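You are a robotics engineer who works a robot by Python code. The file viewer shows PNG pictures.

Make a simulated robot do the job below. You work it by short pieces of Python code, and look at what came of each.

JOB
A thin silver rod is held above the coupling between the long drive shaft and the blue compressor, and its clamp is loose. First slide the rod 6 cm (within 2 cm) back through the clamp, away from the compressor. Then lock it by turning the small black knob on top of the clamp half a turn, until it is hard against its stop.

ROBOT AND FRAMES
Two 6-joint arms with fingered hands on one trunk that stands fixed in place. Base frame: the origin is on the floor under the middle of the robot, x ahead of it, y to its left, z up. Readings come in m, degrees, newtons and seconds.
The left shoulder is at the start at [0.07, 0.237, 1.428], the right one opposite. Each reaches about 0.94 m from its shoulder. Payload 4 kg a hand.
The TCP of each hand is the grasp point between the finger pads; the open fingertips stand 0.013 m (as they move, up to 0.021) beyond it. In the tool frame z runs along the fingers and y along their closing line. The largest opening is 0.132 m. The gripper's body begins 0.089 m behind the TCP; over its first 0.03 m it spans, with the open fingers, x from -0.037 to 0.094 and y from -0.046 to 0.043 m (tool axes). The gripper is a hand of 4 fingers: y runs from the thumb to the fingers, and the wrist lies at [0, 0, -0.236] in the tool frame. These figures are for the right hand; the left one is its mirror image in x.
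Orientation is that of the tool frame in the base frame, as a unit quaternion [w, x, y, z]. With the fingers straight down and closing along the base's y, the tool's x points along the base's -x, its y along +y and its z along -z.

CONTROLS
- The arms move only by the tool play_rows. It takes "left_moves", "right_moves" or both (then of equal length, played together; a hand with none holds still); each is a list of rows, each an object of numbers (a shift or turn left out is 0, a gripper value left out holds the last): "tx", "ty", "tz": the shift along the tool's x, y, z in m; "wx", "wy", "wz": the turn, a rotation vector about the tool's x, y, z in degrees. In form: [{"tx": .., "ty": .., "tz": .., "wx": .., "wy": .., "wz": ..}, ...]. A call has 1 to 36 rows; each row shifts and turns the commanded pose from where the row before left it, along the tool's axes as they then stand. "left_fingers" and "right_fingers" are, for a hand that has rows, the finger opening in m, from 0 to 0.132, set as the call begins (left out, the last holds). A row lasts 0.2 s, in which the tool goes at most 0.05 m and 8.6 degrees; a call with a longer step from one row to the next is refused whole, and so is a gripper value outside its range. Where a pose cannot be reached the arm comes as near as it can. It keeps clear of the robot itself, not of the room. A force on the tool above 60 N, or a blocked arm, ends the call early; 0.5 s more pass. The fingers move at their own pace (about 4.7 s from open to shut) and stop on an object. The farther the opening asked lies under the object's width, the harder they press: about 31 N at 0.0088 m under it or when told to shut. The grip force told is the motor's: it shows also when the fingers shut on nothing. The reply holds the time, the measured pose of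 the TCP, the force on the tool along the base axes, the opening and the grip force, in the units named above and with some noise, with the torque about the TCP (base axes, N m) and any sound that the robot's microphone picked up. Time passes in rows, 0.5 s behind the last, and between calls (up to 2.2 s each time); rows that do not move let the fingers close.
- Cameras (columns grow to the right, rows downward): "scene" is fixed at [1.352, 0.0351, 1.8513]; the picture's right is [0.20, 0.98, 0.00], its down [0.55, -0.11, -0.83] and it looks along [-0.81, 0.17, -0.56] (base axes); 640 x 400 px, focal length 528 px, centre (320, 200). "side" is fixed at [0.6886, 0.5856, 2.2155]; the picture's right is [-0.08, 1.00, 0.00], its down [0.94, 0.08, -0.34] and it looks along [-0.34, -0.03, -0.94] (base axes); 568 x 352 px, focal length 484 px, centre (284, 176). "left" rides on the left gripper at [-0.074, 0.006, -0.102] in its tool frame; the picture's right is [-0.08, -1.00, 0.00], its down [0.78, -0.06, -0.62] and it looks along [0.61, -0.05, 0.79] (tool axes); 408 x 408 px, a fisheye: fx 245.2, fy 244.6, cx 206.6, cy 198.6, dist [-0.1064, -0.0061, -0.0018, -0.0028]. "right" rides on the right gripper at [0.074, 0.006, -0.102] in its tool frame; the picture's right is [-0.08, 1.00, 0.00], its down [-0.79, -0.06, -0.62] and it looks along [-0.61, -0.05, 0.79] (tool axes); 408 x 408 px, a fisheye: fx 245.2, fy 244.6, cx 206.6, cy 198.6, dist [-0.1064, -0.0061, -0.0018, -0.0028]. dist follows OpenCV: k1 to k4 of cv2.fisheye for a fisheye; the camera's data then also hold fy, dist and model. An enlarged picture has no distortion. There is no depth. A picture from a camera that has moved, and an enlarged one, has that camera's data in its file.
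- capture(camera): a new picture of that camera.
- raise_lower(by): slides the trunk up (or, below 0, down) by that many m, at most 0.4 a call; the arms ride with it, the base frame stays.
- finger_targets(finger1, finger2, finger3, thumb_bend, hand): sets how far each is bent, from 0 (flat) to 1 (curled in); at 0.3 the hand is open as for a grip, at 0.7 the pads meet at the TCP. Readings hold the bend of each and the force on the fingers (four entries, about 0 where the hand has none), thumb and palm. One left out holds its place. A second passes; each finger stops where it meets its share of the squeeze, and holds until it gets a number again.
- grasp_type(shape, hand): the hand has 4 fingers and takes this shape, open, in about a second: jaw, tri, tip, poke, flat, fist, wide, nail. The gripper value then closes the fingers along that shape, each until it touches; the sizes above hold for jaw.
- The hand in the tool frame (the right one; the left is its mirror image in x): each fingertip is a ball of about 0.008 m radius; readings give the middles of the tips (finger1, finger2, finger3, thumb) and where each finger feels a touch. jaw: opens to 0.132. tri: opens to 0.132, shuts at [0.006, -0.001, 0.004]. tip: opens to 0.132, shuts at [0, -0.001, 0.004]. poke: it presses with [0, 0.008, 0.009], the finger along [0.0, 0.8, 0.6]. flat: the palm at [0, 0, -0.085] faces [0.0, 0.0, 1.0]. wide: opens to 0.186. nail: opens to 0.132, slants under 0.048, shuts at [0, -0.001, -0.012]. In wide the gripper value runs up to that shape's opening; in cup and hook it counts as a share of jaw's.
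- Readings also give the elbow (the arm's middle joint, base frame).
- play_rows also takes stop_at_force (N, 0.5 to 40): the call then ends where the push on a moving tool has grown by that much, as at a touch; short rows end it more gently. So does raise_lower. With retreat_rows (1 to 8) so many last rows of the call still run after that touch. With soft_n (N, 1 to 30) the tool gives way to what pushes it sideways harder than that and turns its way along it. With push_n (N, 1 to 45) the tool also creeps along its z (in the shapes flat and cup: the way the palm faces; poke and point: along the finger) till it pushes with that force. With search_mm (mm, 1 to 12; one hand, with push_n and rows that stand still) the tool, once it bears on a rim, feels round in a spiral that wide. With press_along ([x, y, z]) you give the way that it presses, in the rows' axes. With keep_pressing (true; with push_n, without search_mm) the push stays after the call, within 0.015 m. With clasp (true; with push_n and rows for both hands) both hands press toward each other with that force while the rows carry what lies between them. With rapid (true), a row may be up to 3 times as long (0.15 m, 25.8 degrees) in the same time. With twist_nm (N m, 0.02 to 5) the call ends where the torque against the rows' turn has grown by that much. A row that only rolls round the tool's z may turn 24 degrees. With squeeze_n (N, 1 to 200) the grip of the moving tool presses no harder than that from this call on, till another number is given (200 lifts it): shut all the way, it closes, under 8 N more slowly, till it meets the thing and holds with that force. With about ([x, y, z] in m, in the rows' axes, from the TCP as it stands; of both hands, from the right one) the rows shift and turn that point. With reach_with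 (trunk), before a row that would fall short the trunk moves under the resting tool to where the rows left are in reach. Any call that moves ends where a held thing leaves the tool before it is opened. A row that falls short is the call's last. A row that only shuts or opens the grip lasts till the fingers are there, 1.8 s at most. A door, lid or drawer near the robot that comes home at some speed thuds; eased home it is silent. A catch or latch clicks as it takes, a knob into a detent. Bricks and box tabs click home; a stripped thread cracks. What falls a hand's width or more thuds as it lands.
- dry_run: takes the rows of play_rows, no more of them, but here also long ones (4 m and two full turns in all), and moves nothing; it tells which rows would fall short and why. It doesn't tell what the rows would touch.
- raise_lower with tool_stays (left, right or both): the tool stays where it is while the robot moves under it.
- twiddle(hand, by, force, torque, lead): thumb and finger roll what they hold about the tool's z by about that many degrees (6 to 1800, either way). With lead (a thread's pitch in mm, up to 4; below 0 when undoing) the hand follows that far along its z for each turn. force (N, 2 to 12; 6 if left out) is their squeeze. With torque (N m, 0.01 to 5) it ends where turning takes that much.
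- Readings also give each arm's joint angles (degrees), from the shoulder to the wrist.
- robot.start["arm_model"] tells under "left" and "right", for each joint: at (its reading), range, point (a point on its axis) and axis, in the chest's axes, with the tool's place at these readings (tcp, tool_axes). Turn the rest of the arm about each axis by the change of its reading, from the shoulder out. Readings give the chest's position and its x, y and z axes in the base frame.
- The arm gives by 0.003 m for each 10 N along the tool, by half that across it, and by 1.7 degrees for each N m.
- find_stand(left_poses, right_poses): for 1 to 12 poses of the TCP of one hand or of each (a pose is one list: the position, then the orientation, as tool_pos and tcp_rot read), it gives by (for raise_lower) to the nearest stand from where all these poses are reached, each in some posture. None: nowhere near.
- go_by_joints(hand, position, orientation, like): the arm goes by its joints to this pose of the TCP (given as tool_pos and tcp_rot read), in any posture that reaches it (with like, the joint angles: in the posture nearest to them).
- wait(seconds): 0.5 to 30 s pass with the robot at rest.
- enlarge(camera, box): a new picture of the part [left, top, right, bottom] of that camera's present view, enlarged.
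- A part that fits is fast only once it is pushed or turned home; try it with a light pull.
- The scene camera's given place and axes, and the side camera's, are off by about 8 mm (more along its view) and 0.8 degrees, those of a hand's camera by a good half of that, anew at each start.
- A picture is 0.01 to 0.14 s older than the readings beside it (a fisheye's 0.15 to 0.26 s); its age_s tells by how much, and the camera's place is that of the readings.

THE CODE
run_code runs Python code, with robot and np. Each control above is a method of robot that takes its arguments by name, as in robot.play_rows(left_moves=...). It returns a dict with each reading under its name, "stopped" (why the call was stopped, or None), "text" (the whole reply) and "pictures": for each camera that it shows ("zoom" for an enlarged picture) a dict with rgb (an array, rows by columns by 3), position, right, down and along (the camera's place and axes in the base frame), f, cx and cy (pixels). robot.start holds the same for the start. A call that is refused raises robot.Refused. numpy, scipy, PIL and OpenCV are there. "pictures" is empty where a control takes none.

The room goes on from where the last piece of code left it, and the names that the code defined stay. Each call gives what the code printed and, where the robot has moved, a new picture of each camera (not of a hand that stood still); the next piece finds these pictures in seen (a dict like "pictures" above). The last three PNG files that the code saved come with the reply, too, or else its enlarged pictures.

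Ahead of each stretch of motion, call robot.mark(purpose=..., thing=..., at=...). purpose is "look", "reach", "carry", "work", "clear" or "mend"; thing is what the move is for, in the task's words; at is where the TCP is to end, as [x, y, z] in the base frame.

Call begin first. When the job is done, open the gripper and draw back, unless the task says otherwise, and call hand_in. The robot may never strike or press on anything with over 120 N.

Request:
begin()

```text
The code runs in /workdir/runs/start0.
t: 0.0
left_tool_pos: [0.2712, 0.3979, 1.4877]
left_tcp_rot: [0.0, 0.0, 1.0, 0.0]
left_wrist_force: [0.9, 0.1, -0.3]
left_ft_torque: [-0.02, -0.03, 0.01]
left_opening: 0.1316
left_gripper_force: 0.1
left_shape: jaw
left_bend: [0.3, 0.3, 0.3, 0.3]
left_finger forces: [0.0, 0.1, 0.0, 0.1, 0.0, 0.1]
left_fingertips: [[-0.0228, 0.0739, 0.005], [0.0004, 0.0742, 0.0052], [0.0224, 0.0742, 0.0055], [0.0007, -0.0763, 0.004]]
left_joint angles: [36.0, 127.2, 0.0, 122.3, -41.6, 103.6, -64.0]
left_elbow: [-0.0342, 0.5222, 1.6217]
right_tool_pos: [0.7003, -0.2371, 1.1113]
right_tcp_rot: [0.0, 0.0, 1.0, 0.0]
right_wrist_force: [-0.4, 0.2, -0.2]
right_ft_torque: [-0.02, 0.01, 0.0]
right_opening: 0.1319
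right_gripper_force: 0.1
right_shape: jaw
right_bend: [0.3, 0.3, 0.3, 0.3]
right_finger forces: [0.1, 0.0, 0.0, 0.1, 0.0, 0.0]
right_fingertips: [[0.0223, 0.0746, 0.0044], [-0.0001, 0.074, 0.0047], [-0.0232, 0.0743, 0.0043], [0.0001, -0.0745, 0.0038]]
right_joint angles: [52.8, 0.0, 0.0, 61.4, 0.0, -114.3, -90.0]
right_elbow: [0.3744, -0.235, 1.2381]
trunk travel left (down, up): [-0.91, 0.03]
chest position: [0.0012, 0.0006, 1.4274]
chest axes: [[1.0, -0.0001, -0.0003], [0.0001, 1.0, -0.0001], [0.0003, 0.0001, 1.0]]
at 0 s; pictures: scene, right, left, side
```

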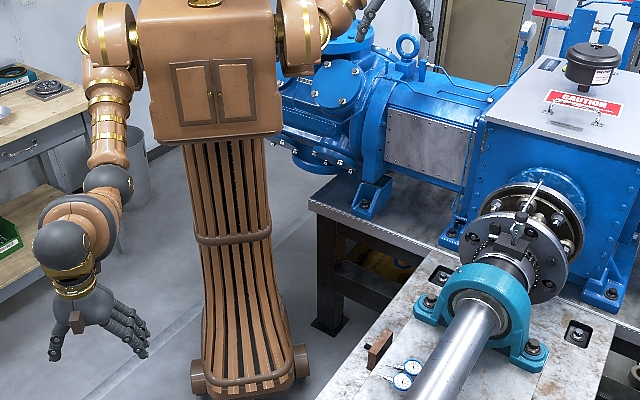

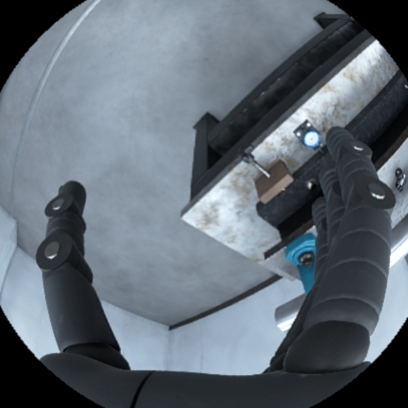

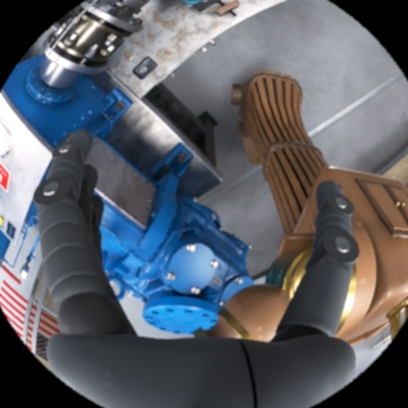

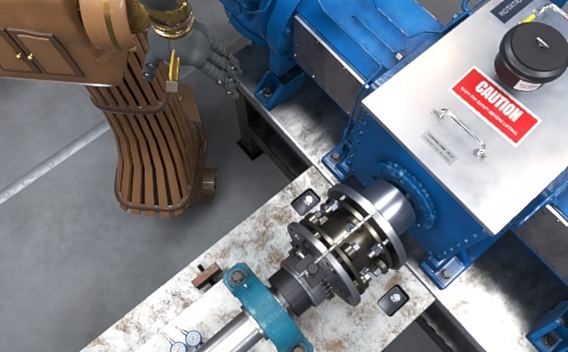

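```python
a=robot.enlarge(camera="scene",box=[470,165,590,275])
b=robot.enlarge(camera="side",box=[285,200,395,300])
from PIL import Image
for n,r in (("a",a),("b",b)):
    p=r["pictures"]["zoom"]; print({k:v for k,v in p.items() if k!="rgb"},p["rgb"].shape)
    Image.fromarray(p["rgb"]).save(n+".png")
print(robot.start.keys()); print(robot.start["arm_model"])
```

```text
{'position': array([1.352 , 0.0351, 1.8513]), 'right': array([0.2012, 0.9796, 0.    ]), 'down': array([ 0.551 , -0.1132, -0.8268]), 'along': array([-0.8099,  0.1663, -0.5625]), 'f': 1918.4, 'cx': -443.6, 'cy': 127.3, 'age_s': 0.073} (400, 640, 3)
{'position': array([0.6886, 0.5856, 2.2155]), 'right': array([-0.0843,  0.9964,  0.    ]), 'down': array([ 0.9381,  0.0794, -0.3371]), 'along': array([-0.3359, -0.0284, -0.9415]), 'f': 1702.1, 'cx': 86.9, 'cy': -84.5, 'age_s': 0.103} (352, 568, 3)
dict_keys(['stopped', 'text', 't', 'left_tool_pos', 'left_tcp_rot', 'left_wrist_force', 'left_ft_torque', 'left_opening', 'left_gripper_force', 'left_shape', 'left_bend', 'left_finger forces', 'left_fingertips', 'left_joint angles', 'left_elbow', 'right_tool_pos', 'right_tcp_rot', 'right_wrist_force', 'right_ft_torque', 'right_opening', 'right_gripper_force', 'right_shape', 'right_bend', 'right_finger forces', 'right_fingertips', 'right_joint angles', 'right_elbow', 'trunk travel left (down, up)', 'chest position', 'chest axes', 'pictures', 'arm_model'])
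{'left': {'at': [36.02, 127.2, 0.0, 122.32, -41.56, 103.63, -64.05], 'range': [[-66.0, 170.0], [-23.0, 147.0], [0.0, 0.0], [2.0, 144.0], [-164.0, 164.0], [-115.0, 115.0], [-172.0, 172.0]], 'point': [[0.0696, 0.1636, 0.0003], [0.0696, 0.2366, 0.0003], [0.0313, 0.3222, 0.0529], [-0.0326, 0.522, 0.1939], [0.067, 0.4965, 0.2425], [0.2699, 0.3976, 0.2972], [0.2699, 0.3976, 0.2422]], 'axis': [[0.0, -1.0, -0.0001], [0.8086, -0.0001, 0.5883], [0.0, 0.0, 0.0], [0.4686, 0.6046, -0.644], [-0.8735, 0.4259, -0.2358], [0.4381, 0.8989, 0.0008], [-0.0005, -0.0007, 1.0]], 'slides': [False, False, False, False, False, False, False], 'tcp': [0.27, 0.3978, 0.0609], 'tool_axes': [[-1.0, 0.0005, -0.0005], [0.0005, 1.0, 0.0007], [0.0005, 0.0007, -1.0]]}, 'right': {'at': [52.83, -0.01, 0.0, 61.45, -0.02, -114.28, -90.01], 'range': [[-66.0, 170.0], [-23.0, 147.0], [0.0, 0.0], [2.0, 144.0], [-164.0, 164.0], [-115.0, 115.0], [-172.0, 172.0]], 'point': [[0.0696, -0.1639, 0.0003], [0.0696, -0.2369, 0.0002], [0.1553, -0.2368, -0.0647], [0.3741, -0.2368, -0.1913], [0.4866, -0.2368, -0.1748], [0.6983, -0.2368, -0.0792], [0.6983, -0.2368, -0.1342]], 'axis': [[0.0, -1.0, -0.0001], [-0.604, 0.0001, -0.797], [0.0, 0.0, 0.0], [0.0001, -1.0, -0.0002], [0.9114, 0.0, 0.4114], [-0.0001, -1.0, 0.0001], [0.0003, -0.0001, -1.0]], 'slides': [False, False, False, False, False, False, False], 'tcp': [0.6984, -0.2368, -0.3156], 'tool_axes': [[-1.0, -0.0001, -0.0003], [-0.0001, 1.0, -0.0001], [0.0003, -0.0001, -1.0]]}}
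at 0 s; pictures: a.png, b.png
```

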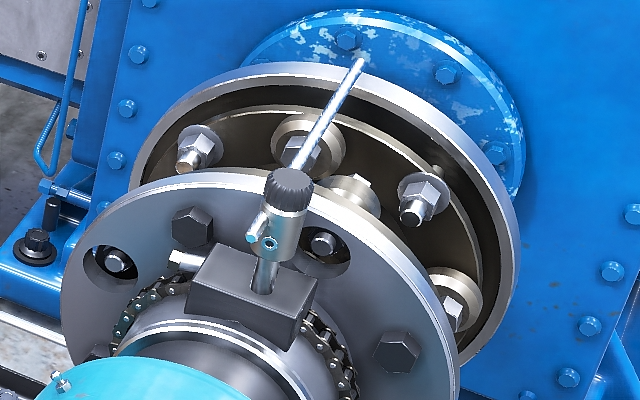

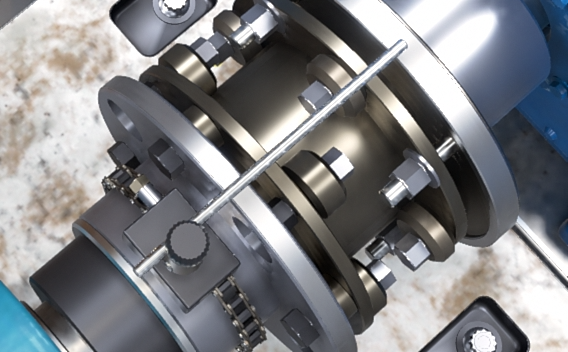

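```python
a2=robot.enlarge(camera="scene",box=[490,205,554,245])
b2=robot.enlarge(camera="side",box=[285,248,350,288])
for n,r in (("a",a2),("b",b2)):
    p=r["pictures"]["zoom"]; print({k:v for k,v in p.items() if k!="rgb"},p["rgb"].shape)
    Image.fromarray(p["rgb"]).resize((p["rgb"].shape[1]*2,p["rgb"].shape[0]*2),Image.LANCZOS).save(n+".png")
```

```text
{'position': array([1.352 , 0.0351, 1.8513]), 'right': array([0.2012, 0.9796, 0.    ]), 'down': array([ 0.551 , -0.1132, -0.8268]), 'along': array([-0.8099,  0.1663, -0.5625]), 'f': 5275.5, 'cx': -1700.0, 'cy': -50.0, 'age_s': 0.073} (400, 640, 3)
{'position': array([0.6886, 0.5856, 2.2155]), 'right': array([-0.0843,  0.9964,  0.    ]), 'down': array([ 0.9381,  0.0794, -0.3371]), 'along': array([-0.3359, -0.0284, -0.9415]), 'f': 4225.5, 'cx': -8.7, 'cy': -627.9, 'age_s': 0.103} (352, 568, 3)
at 0 s; pictures: a.png, b.png
```

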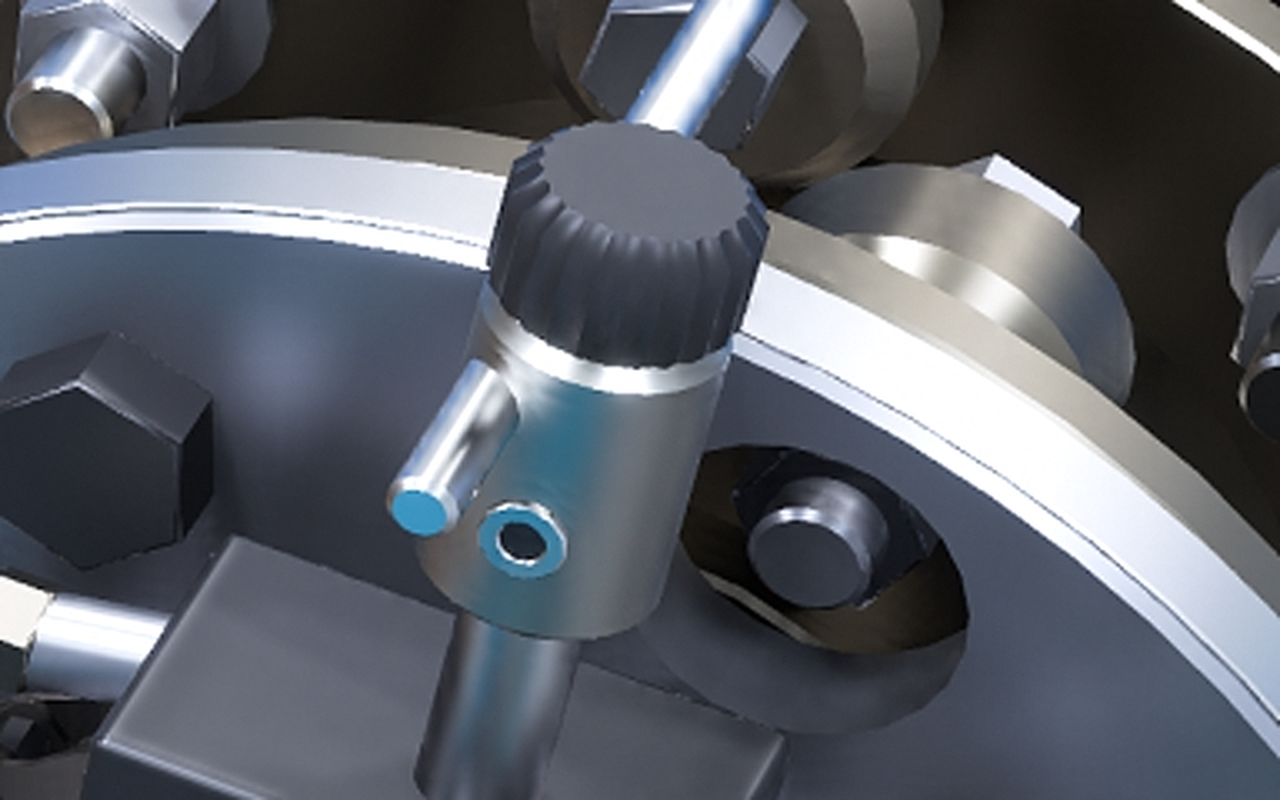

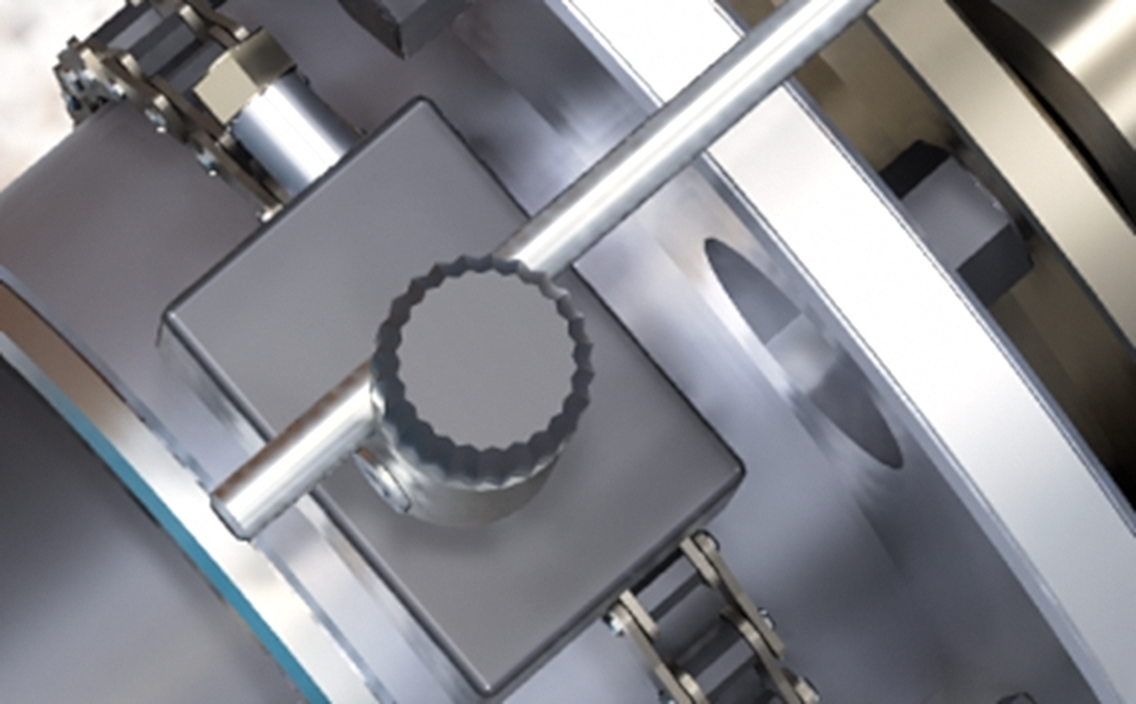

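```python
np.set_printoptions(precision=4,suppress=True)
def ray(p,u,v):
    d=np.array(p["right"])*(u-p["cx"])/p["f"]+np.array(p["down"])*(v-p["cy"])/p.get("fy",p["f"])+np.array(p["along"])
    return np.array(p["position"]),d/np.linalg.norm(d)
def tri(*rs):
    A=sum(np.eye(3)-np.outer(d,d) for o,d in rs); b=sum((np.eye(3)-np.outer(d,d))@o for o,d in rs)
    x=np.linalg.solve(A,b)
    return x,[np.linalg.norm(np.cross(x-o,d)) for o,d in rs]
def proj(p,X):
    d=np.array(X)-p["position"]; z=d@p["along"]
    return np.array([p["cx"]+p["f"]*(d@p["right"])/z,p["cy"]+p["f"]*(d@p["down"])/z])
A,B,A2,B2=[r["pictures"]["zoom"] for r in (a,b,a2,b2)]
P={}
P['knob']=tri(ray(A2,642/2,181/2),ray(B2,486/2,360/2))
P['near']=tri(ray(A2,419/2,511/2),ray(B2,229/2,517/2))
P['far']=tri(ray(A,360,62),ray(B,405,45))
P['b1']=tri(ray(A2,235/2,537/2),ray(B2,421/2,98/2))
P['b2']=tri(ray(A2,98/2,742/2),ray(B2,167/2,315/2))
P['b3']=tri(ray(A2,783/2,735/2),ray(B2,744/2,469/2))
P['b4']=tri(ray(A,296,319),ray(B2,486/2,694/2))
for k,v in P.items(): print(k,v)
d=P['far'][0]-P['near'][0]; print(d,np.linalg.norm(d),np.degrees(np.arctan2(d[1],d[0])))
print('knob dia',218/2/B2['f']*((P['knob'][0]-B2['position'])@B2['along']),'rod',58/2/B2['f']*((P['near'][0]-B2['position'])@B2['along']))
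```

```text
knob (array([0.5296, 0.64  , 1.1874]), [np.float64(0.009483434658303142), np.float64(0.00948343465830296)])
near (array([0.5469, 0.6108, 1.1602]), [np.float64(0.009289287834828457), np.float64(0.009289287834828724)])
far (array([0.3915, 0.7711, 1.1671]), [np.float64(0.010325907645313756), np.float64(0.010325907645313845)])
b1 (array([0.4831, 0.6335, 1.1053]), [np.float64(0.00997250206248228), np.float64(0.009972502062482425)])
b2 (array([0.5137, 0.6018, 1.1039]), [np.float64(0.009311641098798853), np.float64(0.009311641098799091)])
b3 (array([0.5274, 0.6783, 1.1031]), [np.float64(0.009582886876577833), np.float64(0.009582886876577847)])
b4 (array([0.5588, 0.6467, 1.102 ]), [np.float64(0.009583204025407953), np.float64(0.009583204025407922)])
[-0.1554  0.1602  0.0069] 0.22333073404089843 134.12623126408175
knob dia 0.02630647094366493 rod 0.007140478822141823
at 0 s; pictures: none, as the robot has not moved
```

```python
c=robot.enlarge(camera="left",box=[30,0,150,110])
d_=robot.enlarge(camera="side",box=[200,130,480,350])
e_=robot.enlarge(camera="scene",box=[380,100,640,380])
print({k:v for k,v in c["pictures"]["zoom"].items() if k!="rgb"})
```

```text
{'position': array([0.3445, 0.4027, 1.5902]), 'right': array([ 0.076 , -0.9971,  0.0001]), 'down': array([-0.785 , -0.0598,  0.6165]), 'along': array([-0.6147, -0.047 , -0.7873]), 'f': 215.6, 'cx': 462.1, 'cy': 462.1, 'age_s': 0.174}
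at 0 s; pictures: 006_zoom.png, 007_zoom.png, 008_zoom.png
```

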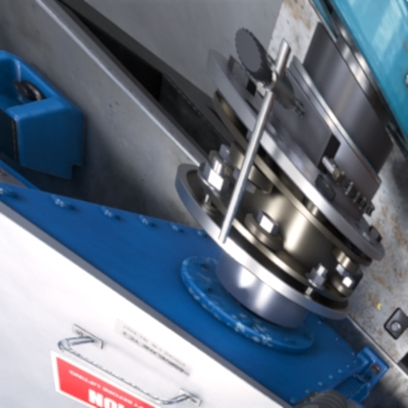

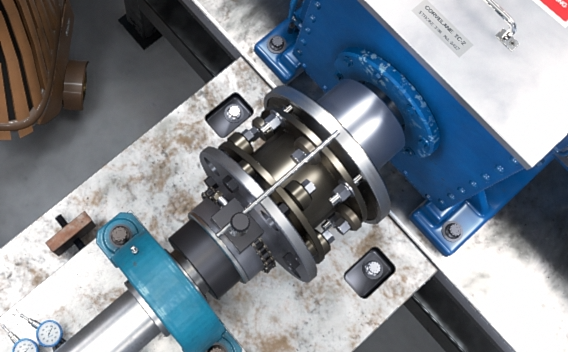

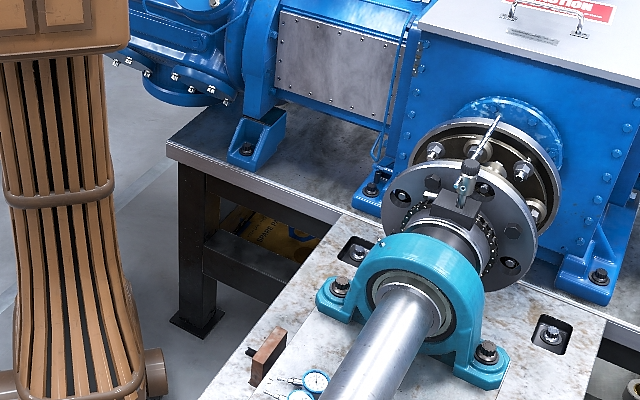

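```python
C=c["pictures"]["zoom"]
Image.fromarray(C["rgb"]).crop((180,10,330,260)).resize((750,1250),Image.LANCZOS).save("c.png")
from scipy.spatial.transform import Rotation as Rot
def Rq(q): return Rot.from_quat([q[1],q[2],q[3],q[0]]).as_matrix()
def qR(R):
    q=Rot.from_matrix(R).as_quat(); return [q[3],q[0],q[1],q[2]]
S=robot.start
for h in ("left","right"):
    R=Rq(S[h+"_tcp_rot"]);t=np.array(S[h+"_tool_pos"])
    for f in S[h+"_fingertips"]:
        X=t+R@np.array(f); print(h,X,proj(S["pictures"]["scene"],X),proj(S["pictures"]["side"],X))
for k in ('knob','near','far'): print(k,proj(C,P[k][0]))
f1=robot.enlarge(camera="side",box=[130,20,260,110]); Image.fromarray(f1["pictures"]["zoom"]["rgb"]).resize((1136,704),Image.LANCZOS).save("f1.png")
f2=robot.enlarge(camera="scene",box=[30,290,170,378]); Image.fromarray(f2["pictures"]["zoom"]["rgb"]).resize((1280,800),Image.LANCZOS).save("f2.png")
```

```text
left [0.294  0.4718 1.4827] [419.7253  47.9754] [237.0722  98.5832]
left [0.2708 0.4721 1.4825] [416.0938  44.6939] [238.8289  86.7517]
left [0.2488 0.4721 1.4822] [412.632   41.7376] [240.3068  75.7611]
left [0.2705 0.3216 1.4837] [349.4277  48.6062] [152.3686  79.7966]
right [ 0.678  -0.1625  1.1069] [133.637  350.8579] [-52.9477 313.7483]
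right [ 0.7004 -0.1631  1.1066] [132.2133 361.1503] [-56.3742 324.2852]
right [ 0.7235 -0.1628  1.107 ] [131.1634 371.8398] [-59.7632 335.3314]
right [ 0.7002 -0.3116  1.1075] [ 40.5445 375.1628] [-122.4713  318.2283]
knob [212.3426   4.5989]
near [259.2998   1.5107]
far [188.7226 221.7707]
at 0 s; pictures: c.png, f1.png, f2.png
```

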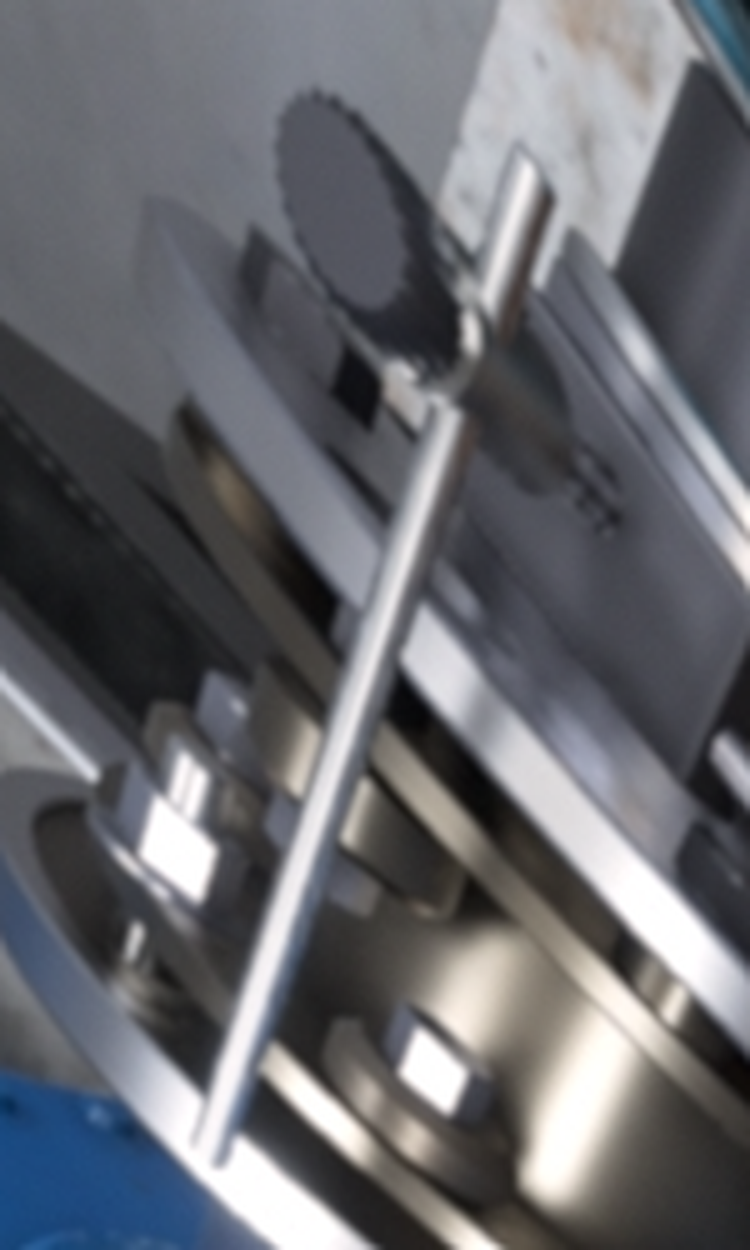

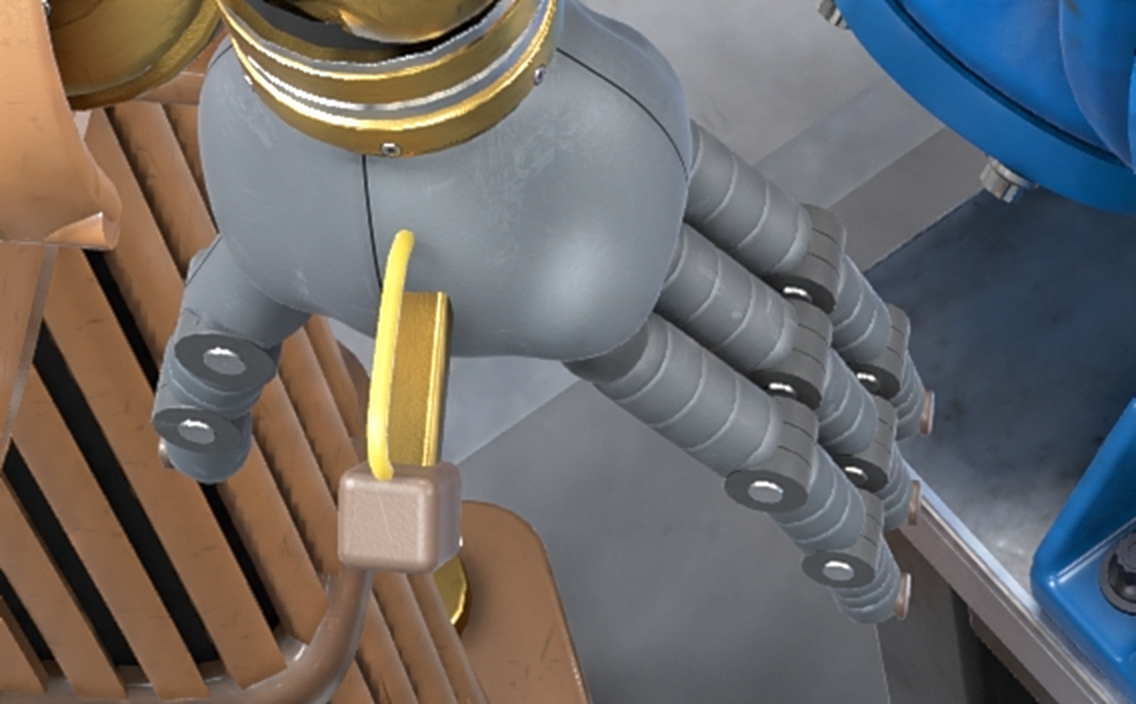

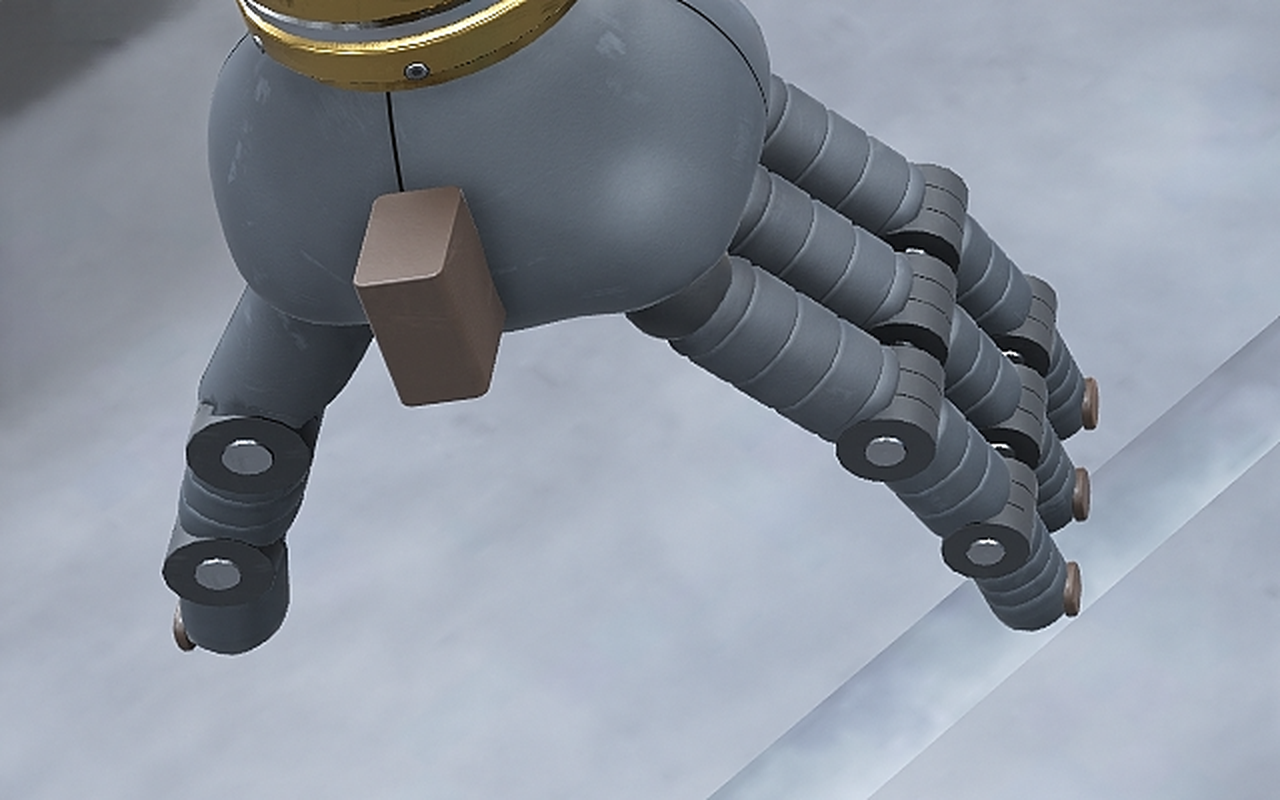

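```python
f3=robot.enlarge(camera="scene",box=[340,0,452,70]); Image.fromarray(f3["pictures"]["zoom"]["rgb"]).resize((1280,800),Image.LANCZOS).save("f3.png")
f4=robot.enlarge(camera="scene",box=[520,65,640,140]); Image.fromarray(f4["pictures"]["zoom"]["rgb"]).resize((1280,800),Image.LANCZOS).save("f4.png")
f5=robot.enlarge(camera="side",box=[390,60,567,170]); Image.fromarray(f5["pictures"]["zoom"]["rgb"]).resize((1136,704),Image.LANCZOS).save("f5.png")
```

```text
at 0 s; pictures: f3.png, f4.png, f5.png
```

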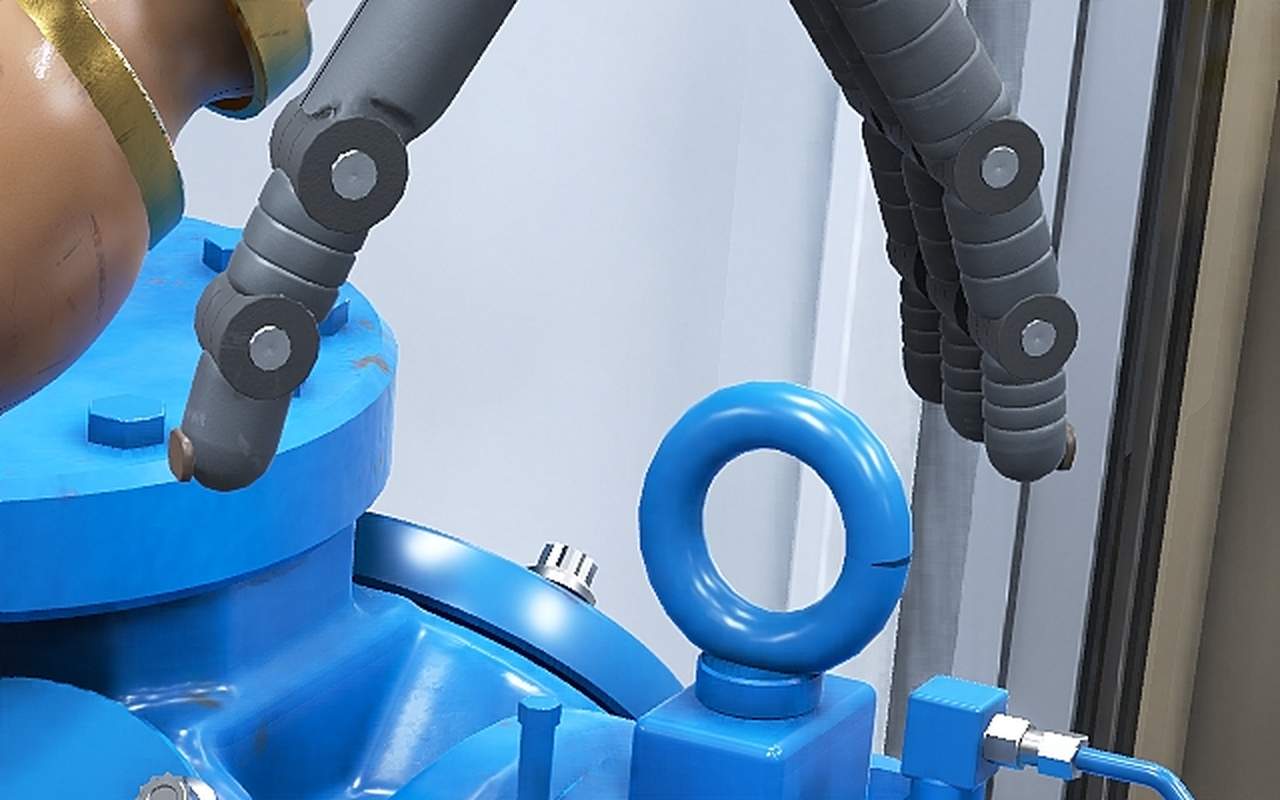

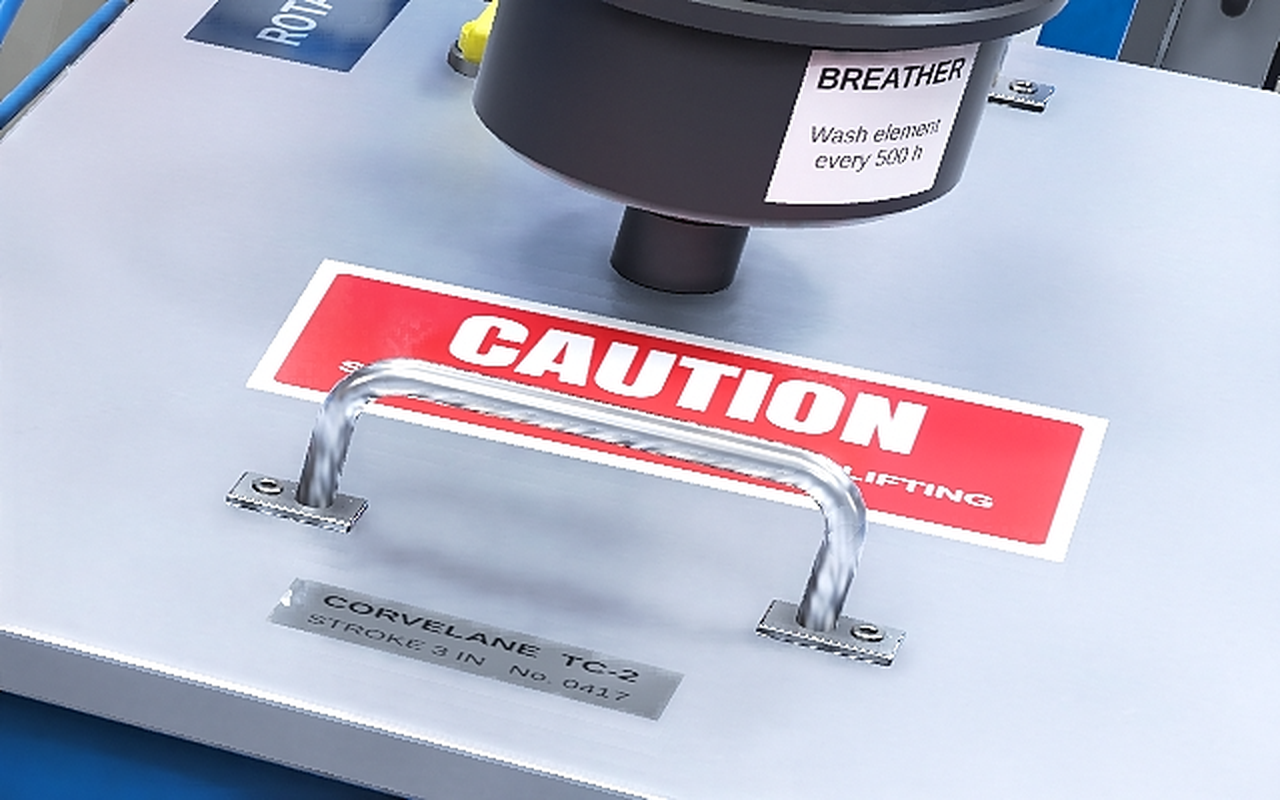

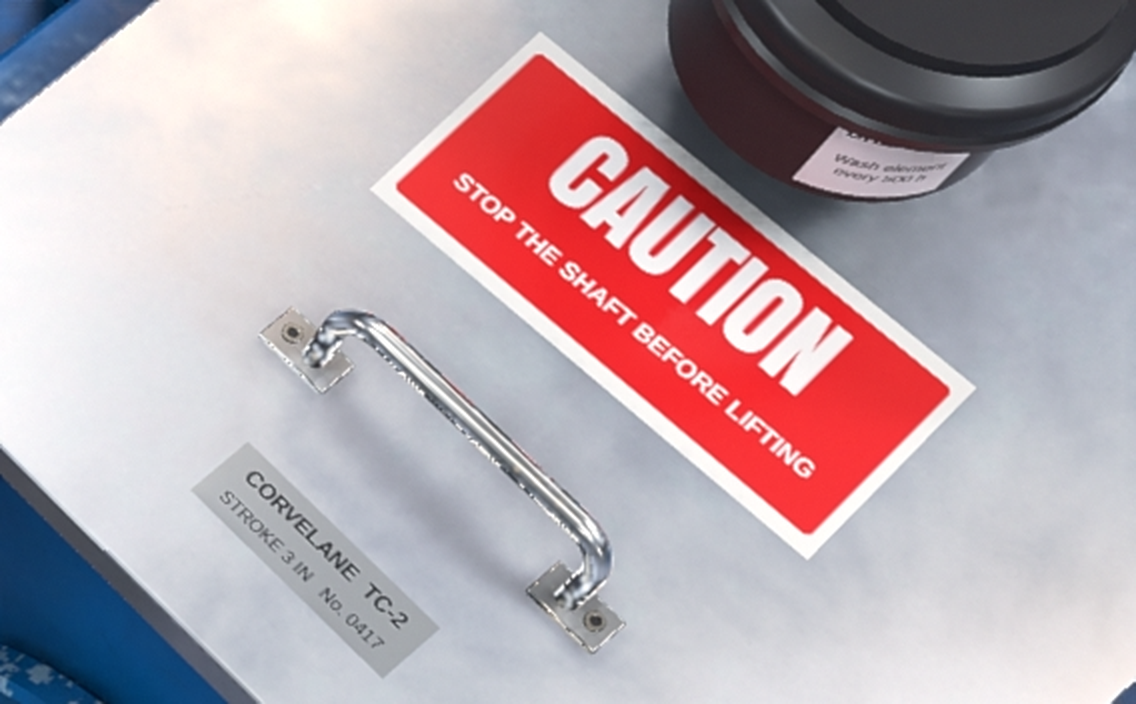

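```python
from scipy.optimize import least_squares
Z=lambda r:r["pictures"]["zoom"]
F1,F2,F3,F4,F5=map(Z,(f1,f2,f3,f4,f5))
known={}
for h in ("left","right"):
    R=Rq(S[h+"_tcp_rot"]);t=np.array(S[h+"_tool_pos"]); s=-1 if h=="left" else 1
    for i,f in enumerate([[s*.023,.074,.005],[0,.074,.005],[-s*.023,.074,.005],[0,-.076,.004]]): known[h[0]+str(i)]=t+R@np.array(f)
obs=[ # cam, pic, name,u,v,sigma(px of the pic)
("scene",A2,"knob",321,90.5,2),("side",B2,"knob",243,180,2),("left",C,"knob",180+342/5,10+200/5,1.5),
("scene",A2,"near",209.5,255.5,2),("side",B2,"near",114.5,258.5,2),("left",C,"near",180+536/5,10+175/5,2),
("scene",A,"far",360,62,2),("side",B,"far",405,45,1.5),("left",C,"far",180+208/5,10+1160/5,1.5),
("scene",A2,"b1",117.5,268.5,3),("side",B2,"b1",210.5,49,3),
("scene",A2,"b2",49,371,3),("side",B2,"b2",83.5,157.5,3),
("scene",A2,"b3",391.5,367.5,3),("side",B2,"b3",372,234.5,3),("left",C,"b3",180+252/5,10+225/5,2),
("scene",F4,"c1",162,129.5,1.5),("side",F5,"c1",270,16,1),
("scene",F4,"c2",123,192.5,1.5),("side",F5,"c2",185,94.5,1),
("scene",F4,"c3",554.5,209.5,1.5),("side",F5,"c3",488,193.5,1),
("scene",F4,"c4",532,281,1.5),("side",F5,"c4",403.5,279.5,1),
("scene",F4,"s1",134,242.5,1.5),("side",F5,"s1",146,166,1),
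("scene",F4,"s2",433,315.5,1.5),("side",F5,"s2",297.5,311,1),
("left",C,"c4",51,350,2),
("scene",F3,"l0",513,221,4),("scene",F3,"l3",114,222,4),
("side",F1,"l0",434,295,4),("side",F1,"l3",104,222,4),("side",F1,"l2",448,207,5),
("scene",F2,"r2",514,297,4),("scene",F2,"r3",117,304,5),("scene",F2,"r0",527,203,5),
]
cams=["scene","side","left"]
prior={"scene":(0.008,0.8),"side":(0.008,0.8),"left":(0.004,0.45)}
def corr(p,x):
    M=np.array([p["right"],p["down"],p["along"]]).T
    q=dict(p); q["position"]=np.array(p["position"])+M@x[:3]
    M2=M@Rot.from_rotvec(np.radians(x[3:])).as_matrix()
    q["right"],q["down"],q["along"]=M2.T
    return q
def solve(obs,extra=None,verbose=True):
    names=sorted({o[2] for o in obs}-set(known))
    x0=[np.zeros(18)]
    for n in names:
        rs=[ray(o[1],o[3],o[4]) for o in obs if o[2]==n]; x0.append(tri(*rs)[0])
    x0=np.concatenate(x0)
    def un(x):
        pts=dict(known); pts.update({n:x[18+3*i:21+3*i] for i,n in enumerate(names)})
        return {c:x[6*i:6*i+6] for i,c in enumerate(cams)},pts
    def res(x):
        cc,pts=un(x); r=[]
        for c,p,n,u,v,s in obs: r+=list((proj(corr(p,cc[c]),pts[n])-[u,v])/s)
        for c in cams: r+=list(cc[c][:3]/prior[c][0]/np.array([1,1,1.5]))+list(cc[c][3:]/prior[c][1])
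        r+=[(pts['near'][2]-pts['far'][2])/0.001,(pts['c1'][2]-pts['c4'][2])/0.001,(pts['c2'][2]-pts['c3'][2])/0.001]
        if extra: r+=extra(cc,pts)
        return np.array(r)
    s=least_squares(res,x0,x_scale='jac'); cc,pts=un(s.x)
    sd=np.sqrt(np.diag(np.linalg.inv(s.jac.T@s.jac)))
    if verbose:
        print(cc)
        for i,n in enumerate(names): print(n,pts[n],sd[18+3*i:21+3*i])
        print([(o[0],o[2],np.round(s.fun[2*i:2*i+2],1).tolist()) for i,o in enumerate(obs) if abs(s.fun[2*i:2*i+2]).max()>1.2])
    return cc,pts
cc,pts=solve(obs)
d=pts['far']-pts['near']; print(d,np.linalg.norm(d),np.degrees(np.arctan2(d[1],d[0])))
```

```text
{'scene': array([-0.0062, -0.005 , -0.0129, -1.4568, -0.6084, -0.6734]), 'side': array([ 0.0052, -0.0145, -0.0049, -1.3387,  0.026 ,  0.1081]), 'left': array([-0.0038, -0.0032, -0.0206, -1.9107,  0.0804,  0.7342])}
b1 [0.4845 0.634  1.0735] [0.0032 0.0022 0.003 ]
b2 [0.5163 0.6014 1.0733] [0.0032 0.0021 0.003 ]
b3 [0.5387 0.6766 1.0859] [0.003  0.0022 0.0029]
c1 [0.0203 0.9943 1.2046] [0.0056 0.0043 0.0035]
c2 [0.0925 0.9289 1.2049] [0.0049 0.0037 0.0035]
c3 [0.1552 1.1454 1.2053] [0.0052 0.005  0.0036]
c4 [0.2273 1.0804 1.2046] [0.0045 0.0043 0.0034]
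far [0.3844 0.7763 1.1301] [0.0033 0.0025 0.0027]
knob [0.5292 0.6411 1.1579] [0.0027 0.0018 0.0025]
near [0.5479 0.6112 1.1305] [0.0028 0.0018 0.0026]
s1 [0.1545 0.8988 1.2073] [0.0043 0.0033 0.0031]
s2 [0.2586 1.0025 1.208 ] [0.004  0.0035 0.0032]
[('scene', 'knob', [-1.7, 1.6]), ('side', 'knob', [0.8, -2.3]), ('left', 'knob', [-3.8, -2.3]), ('scene', 'near', [-1.7, 1.5]), ('side', 'near', [1.4, -2.2]), ('left', 'near', [-3.0, -4.0]), ('scene', 'far', [-0.4, 1.4]), ('side', 'far', [-0.3, -2.2]), ('left', 'far', [-1.6, -2.1]), ('scene', 'b3', [6.2, -5.1]), ('side', 'b3', [-3.8, 8.1]), ('left', 'b3', [11.2, 10.3])]
[-0.1635  0.1651 -0.0003] 0.23234762644347506 134.7257138141342
at 0 s; pictures: none, as the robot has not moved
```

```python
obs=[o for o in obs if not(o[0]=="left" and o[2]=="b3")]
cc,pts=solve(obs)
d=pts['far']-pts['near']; print(d,np.linalg.norm(d),np.degrees(np.arctan2(d[1],d[0])))
g=robot.enlarge(camera="scene",box=[495,170,575,220]); Image.fromarray(Z(g)["rgb"]).resize((1280,800),Image.LANCZOS).save("g.png")
h=robot.enlarge(camera="side",box=[315,195,405,251]); Image.fromarray(Z(h)["rgb"]).resize((1136,704),Image.LANCZOS).save("h.png")
```

```text
{'scene': array([-0.0002,  0.0005, -0.0128, -1.1414, -0.9455, -0.5342]), 'side': array([ 0.0019,  0.0026, -0.0024, -0.1738,  0.3258, -0.186 ]), 'left': array([-0.0016,  0.0013, -0.0012, -0.0923, -0.3043, -0.255 ])}
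b1 [0.4752 0.6371 1.0664] [0.0034 0.0022 0.0031]
b2 [0.5073 0.6046 1.066 ] [0.0033 0.0021 0.0031]
b3 [0.5211 0.6835 1.0661] [0.0033 0.0023 0.0031]
c1 [0.0041 1.001  1.1984] [0.0059 0.0045 0.0036]
c2 [0.0784 0.9344 1.1987] [0.0052 0.0038 0.0036]
c3 [0.1411 1.1533 1.1986] [0.0054 0.0052 0.0037]
c4 [0.2155 1.0867 1.1983] [0.0047 0.0044 0.0035]
far [0.3772 0.7793 1.1265] [0.0034 0.0025 0.0027]
knob [0.5237 0.6433 1.1544] [0.0028 0.0018 0.0025]
near [0.5419 0.6136 1.1263] [0.0028 0.0018 0.0026]
s1 [0.1428 0.9032 1.2022] [0.0044 0.0034 0.0032]
s2 [0.2477 1.0077 1.202 ] [0.0042 0.0036 0.0033]
[]
[-0.1646  0.1656  0.0002] 0.23354159447834977 134.82932571743146
at 0 s; pictures: g.png, h.png
```

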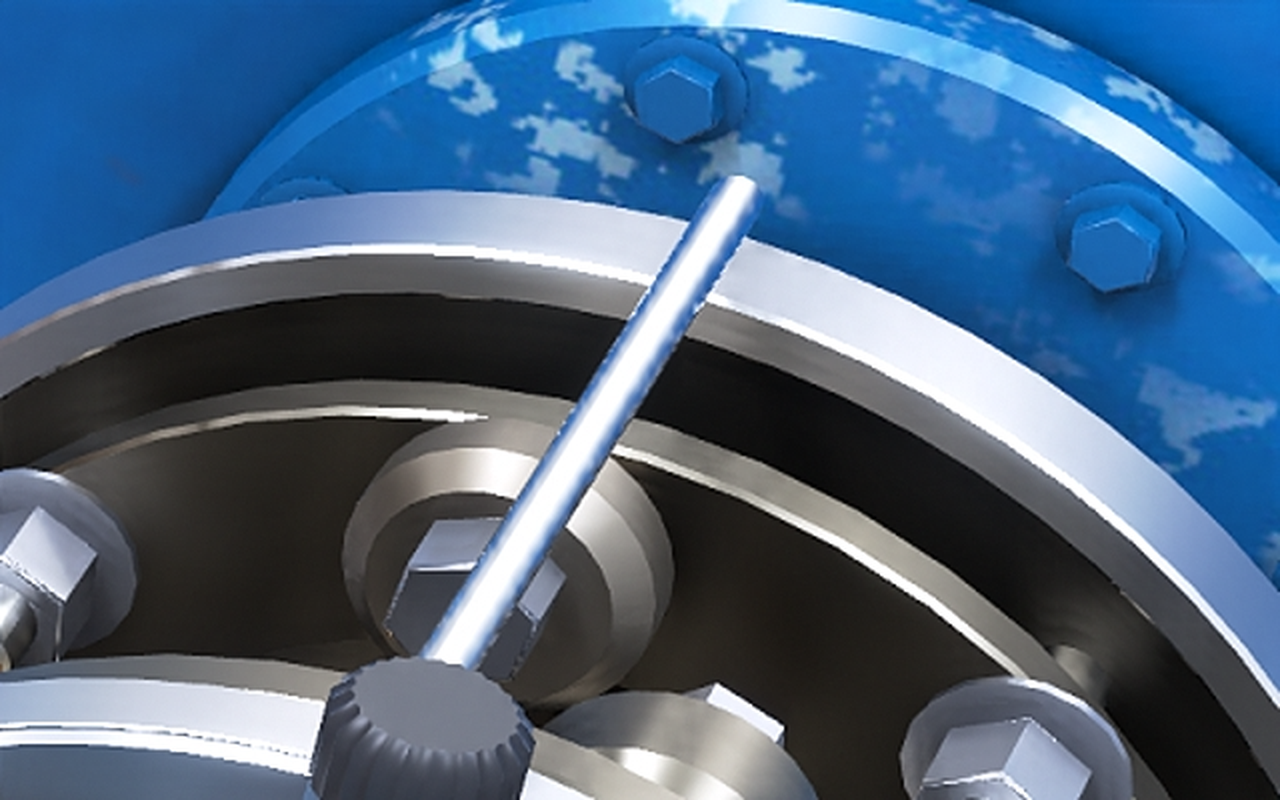

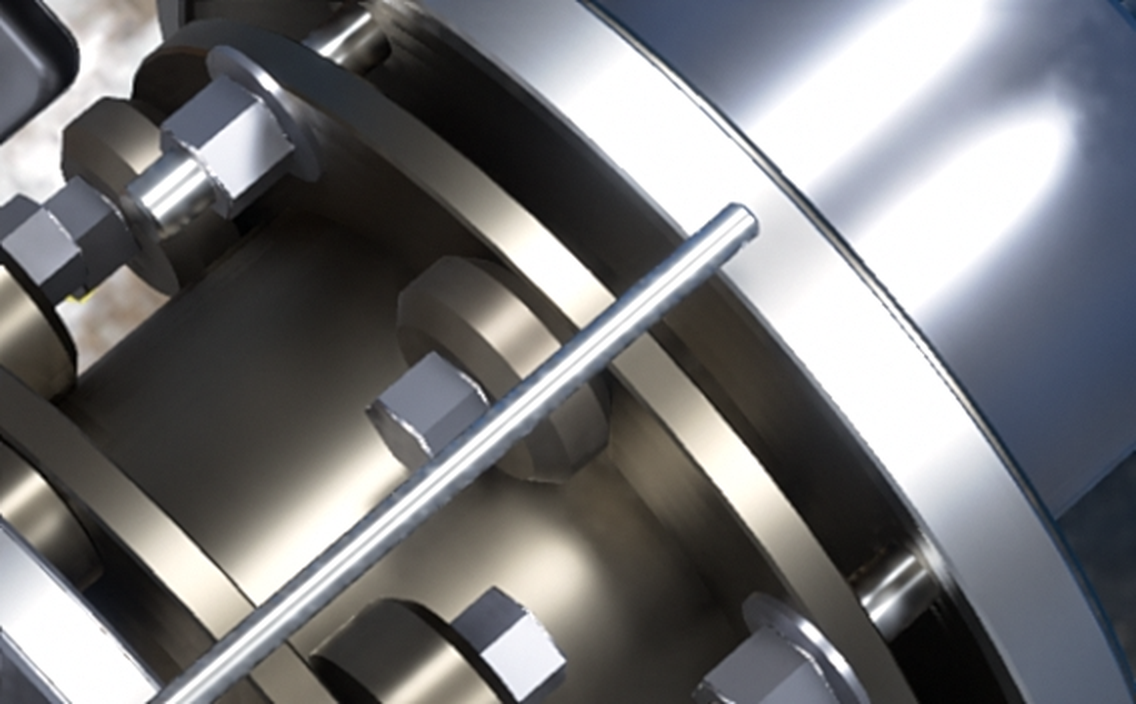

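```python
G,H=corr(Z(g),cc['scene']),corr(Z(h),cc['side'])
A2c,B2c=corr(A2,cc['scene']),corr(B2,cc['side'])
u=d/np.linalg.norm(d);u[2]=0; n=np.array([u[1],-u[0],0]); K=pts['knob'].copy()
print(u,n)
def loc(X): return np.array([(X-K)@u,(X-K)@n,X[2]])
print('near',loc(pts['near']),'far',loc(pts['far']),loc(tri(ray(G,742/2,195/2),ray(H,746/2,217/2))[0]))
for k in('b1','b2','b3'):print(k,loc(pts[k]))
def onplane(r,off=0):
    o,dd=r; t=(off-(o-K)@n)/(dd@n); return o+t*dd
# fit circle of near flange (front face edge)
Ac,Bc=corr(A,cc['scene']),corr(B,cc['side'])
def fitc(rs):
    def res(x):
        out=[]
        for o,dd in rs:
            t=(x[0]-(o-K)@u)/(dd@u); X=loc(o+t*dd); out.append(np.hypot(X[1]-x[3],X[2]-x[1])-x[2])
        return out+[x[3]*0.3]
    s=least_squares(res,[0.05,0.97,0.13,0]); return s.x,s.fun
print(fitc([ray(A2c,100,104),ray(A2c,400,185),ray(A2c,600,338),ray(Ac,62,310),ray(Ac,455,380),ray(B2c,290,17),ray(B2c,450,190),ray(Bc,99,100)]))
print(fitc([ray(G,200,124),ray(G,450,192),ray(G,600,318),ray(G,30,170),ray(H,250,30),ray(H,430,210),ray(H,500,320),ray(Bc,470,245)]))
print('knob bottom', [proj(A2c,K-u*0.0135+[0,0,-z])*2 for z in (0.003,0.016,0.018,0.02)])
AM=S['arm_model']['left']
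def fk(q,chest=np.array([0.0012,0.0006,1.4274])):
    R=np.eye(3);t=np.zeros(3);ps=[]
    for i in range(7):
        p=np.array(AM['point'][i]);ax=np.array(AM['axis'][i]); ps.append(R@p+t+chest)
        Ri=Rot.from_rotvec(ax*np.radians(q[i]-AM['at'][i])).as_matrix()
        t=t+R@(p-Ri@p);R=R@Ri
    return R@np.array(AM['tcp'])+t+chest,R@np.array(AM['tool_axes']).T,ps
def ik(p,R,q0):
    idx=[0,1,3,4,5,6]
    def full(x): q=np.zeros(7);q[idx]=x;return q
    def res(x):
        pp,RR,_=fk(full(x)); return np.r_[(pp-p)*100,Rot.from_matrix(R.T@RR).as_rotvec()*20]
    s=least_squares(res,np.array(q0)[idx]); return full(s.x),s.cost
def Rdown(yaw): # yaw = heading of tool y
    y=np.array([np.cos(np.radians(yaw)),np.sin(np.radians(yaw)),0]);z=np.array([0,0,-1.]);return np.array([np.cross(y,z),y,z]).T
p0=np.array(S['left_tool_pos']);grip=pts['near']+u*(0.034+0.13)
q=S['left_joint angles']
for t in np.linspace(0,1,9):
    q,cst=ik(p0+(grip+[0,0,0.08]-p0)*t,Rdown(90-45*t),q);print(np.round(q),round(cst,3),fk(q)[2][3])
for p,y in ((grip,45),(grip-u*.06,45),(K,45),(K,90),(K,135),(K,45),(K,-45)):
    q,cst=ik(p,Rdown(y),q);print(p,y,np.round(q),round(cst,3),fk(q)[2][3])
```

```text
[-0.705   0.7092  0.    ] [0.7092 0.705  0.    ]
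near [-0.0339 -0.008   1.1263] far [ 0.1997 -0.008   1.1265] [ 0.1995 -0.0082  1.1275]
b1 [ 0.0298 -0.0388  1.0664]
b2 [-0.016 -0.039  1.066]
b3 [0.0303 0.0265 1.0661]
(array([ 0.0469,  0.9726,  0.1328, -0.0045]), array([ 0.0024,  0.0003, -0.0029, -0.0004, -0.0007, -0.0069,  0.0072,
        0.001 , -0.0013]))
(array([ 0.1102,  1.2532,  0.1258, -0.0067]), array([-0.0221, -0.0232,  0.0229,  0.028 , -0.0112,  0.0062,  0.006 ,
       -0.0066, -0.002 ]))
knob bottom [array([598.2553, 263.0832]), array([572.7581, 356.3026]), array([568.8646, 370.5378]), array([564.9787, 384.7449])]
[ 36. 127.   0. 122. -42. 104. -64.] 0.0 [-0.0312  0.5228  1.6211]
[ 43. 102.   0. 122. -56. 120. -59.] 0.0 [0.0446 0.5882 1.5018]
[ 42.  90.   0. 117. -67. 130. -67.] 1.592 [0.0941 0.5955 1.4486]
[ 34.  90.   0. 110. -76. 128. -83.] 5.091 [0.0967 0.5955 1.4451]
[ 26.  90.   0. 102. -83. 123. -99.] 7.242 [0.0988 0.5955 1.4417]
[  20.   90.    0.   93.  -88.  117. -114.] 6.614 [0.1002 0.5955 1.4384]
[  14.   90.    0.   85.  -91.  110. -128.] 3.863 [0.1011 0.5955 1.4352]
[   8.   90.    0.   78.  -91.  101. -141.] 0.92 [0.1017 0.5955 1.4322]
[ -13.  101.    0.   71.  -75.   81. -154.] 0.0 [0.1166 0.589  1.4868]
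[0.4263 0.7299 1.1263] 45 [ -30.  104.    0.   69.  -66.   67. -157.] 0.0 [0.1411 0.585  1.4866]
[0.4686 0.6874 1.1263] 45 [ -40.  115.    0.   72.  -54.   59. -154.] 0.0 [0.1915 0.5627 1.5219]
[0.5237 0.6433 1.1544] 45 [ -46.  126.    0.   70.  -41.   58. -154.] 0.0 [0.2455 0.5255 1.5532]
[0.5237 0.6433 1.1544] 90 [ -46.  126.    0.   70.  -41.   58. -109.] 0.0 [0.2456 0.5254 1.5532]
[0.5237 0.6433 1.1544] 135 [-46. 126.   0.  70. -41.  58. -64.] 0.0 [0.2456 0.5254 1.5532]
[0.5237 0.6433 1.1544] 45 [ -46.  126.    0.   70.  -41.   58. -154.] 0.0 [0.2455 0.5255 1.5532]
[0.5237 0.6433 1.1544] -45 [ -46.  126.    0.   70.  -41.   58. -244.] 0.0 [0.2456 0.5255 1.5532]
at 0 s; pictures: none, as the robot has not moved
```

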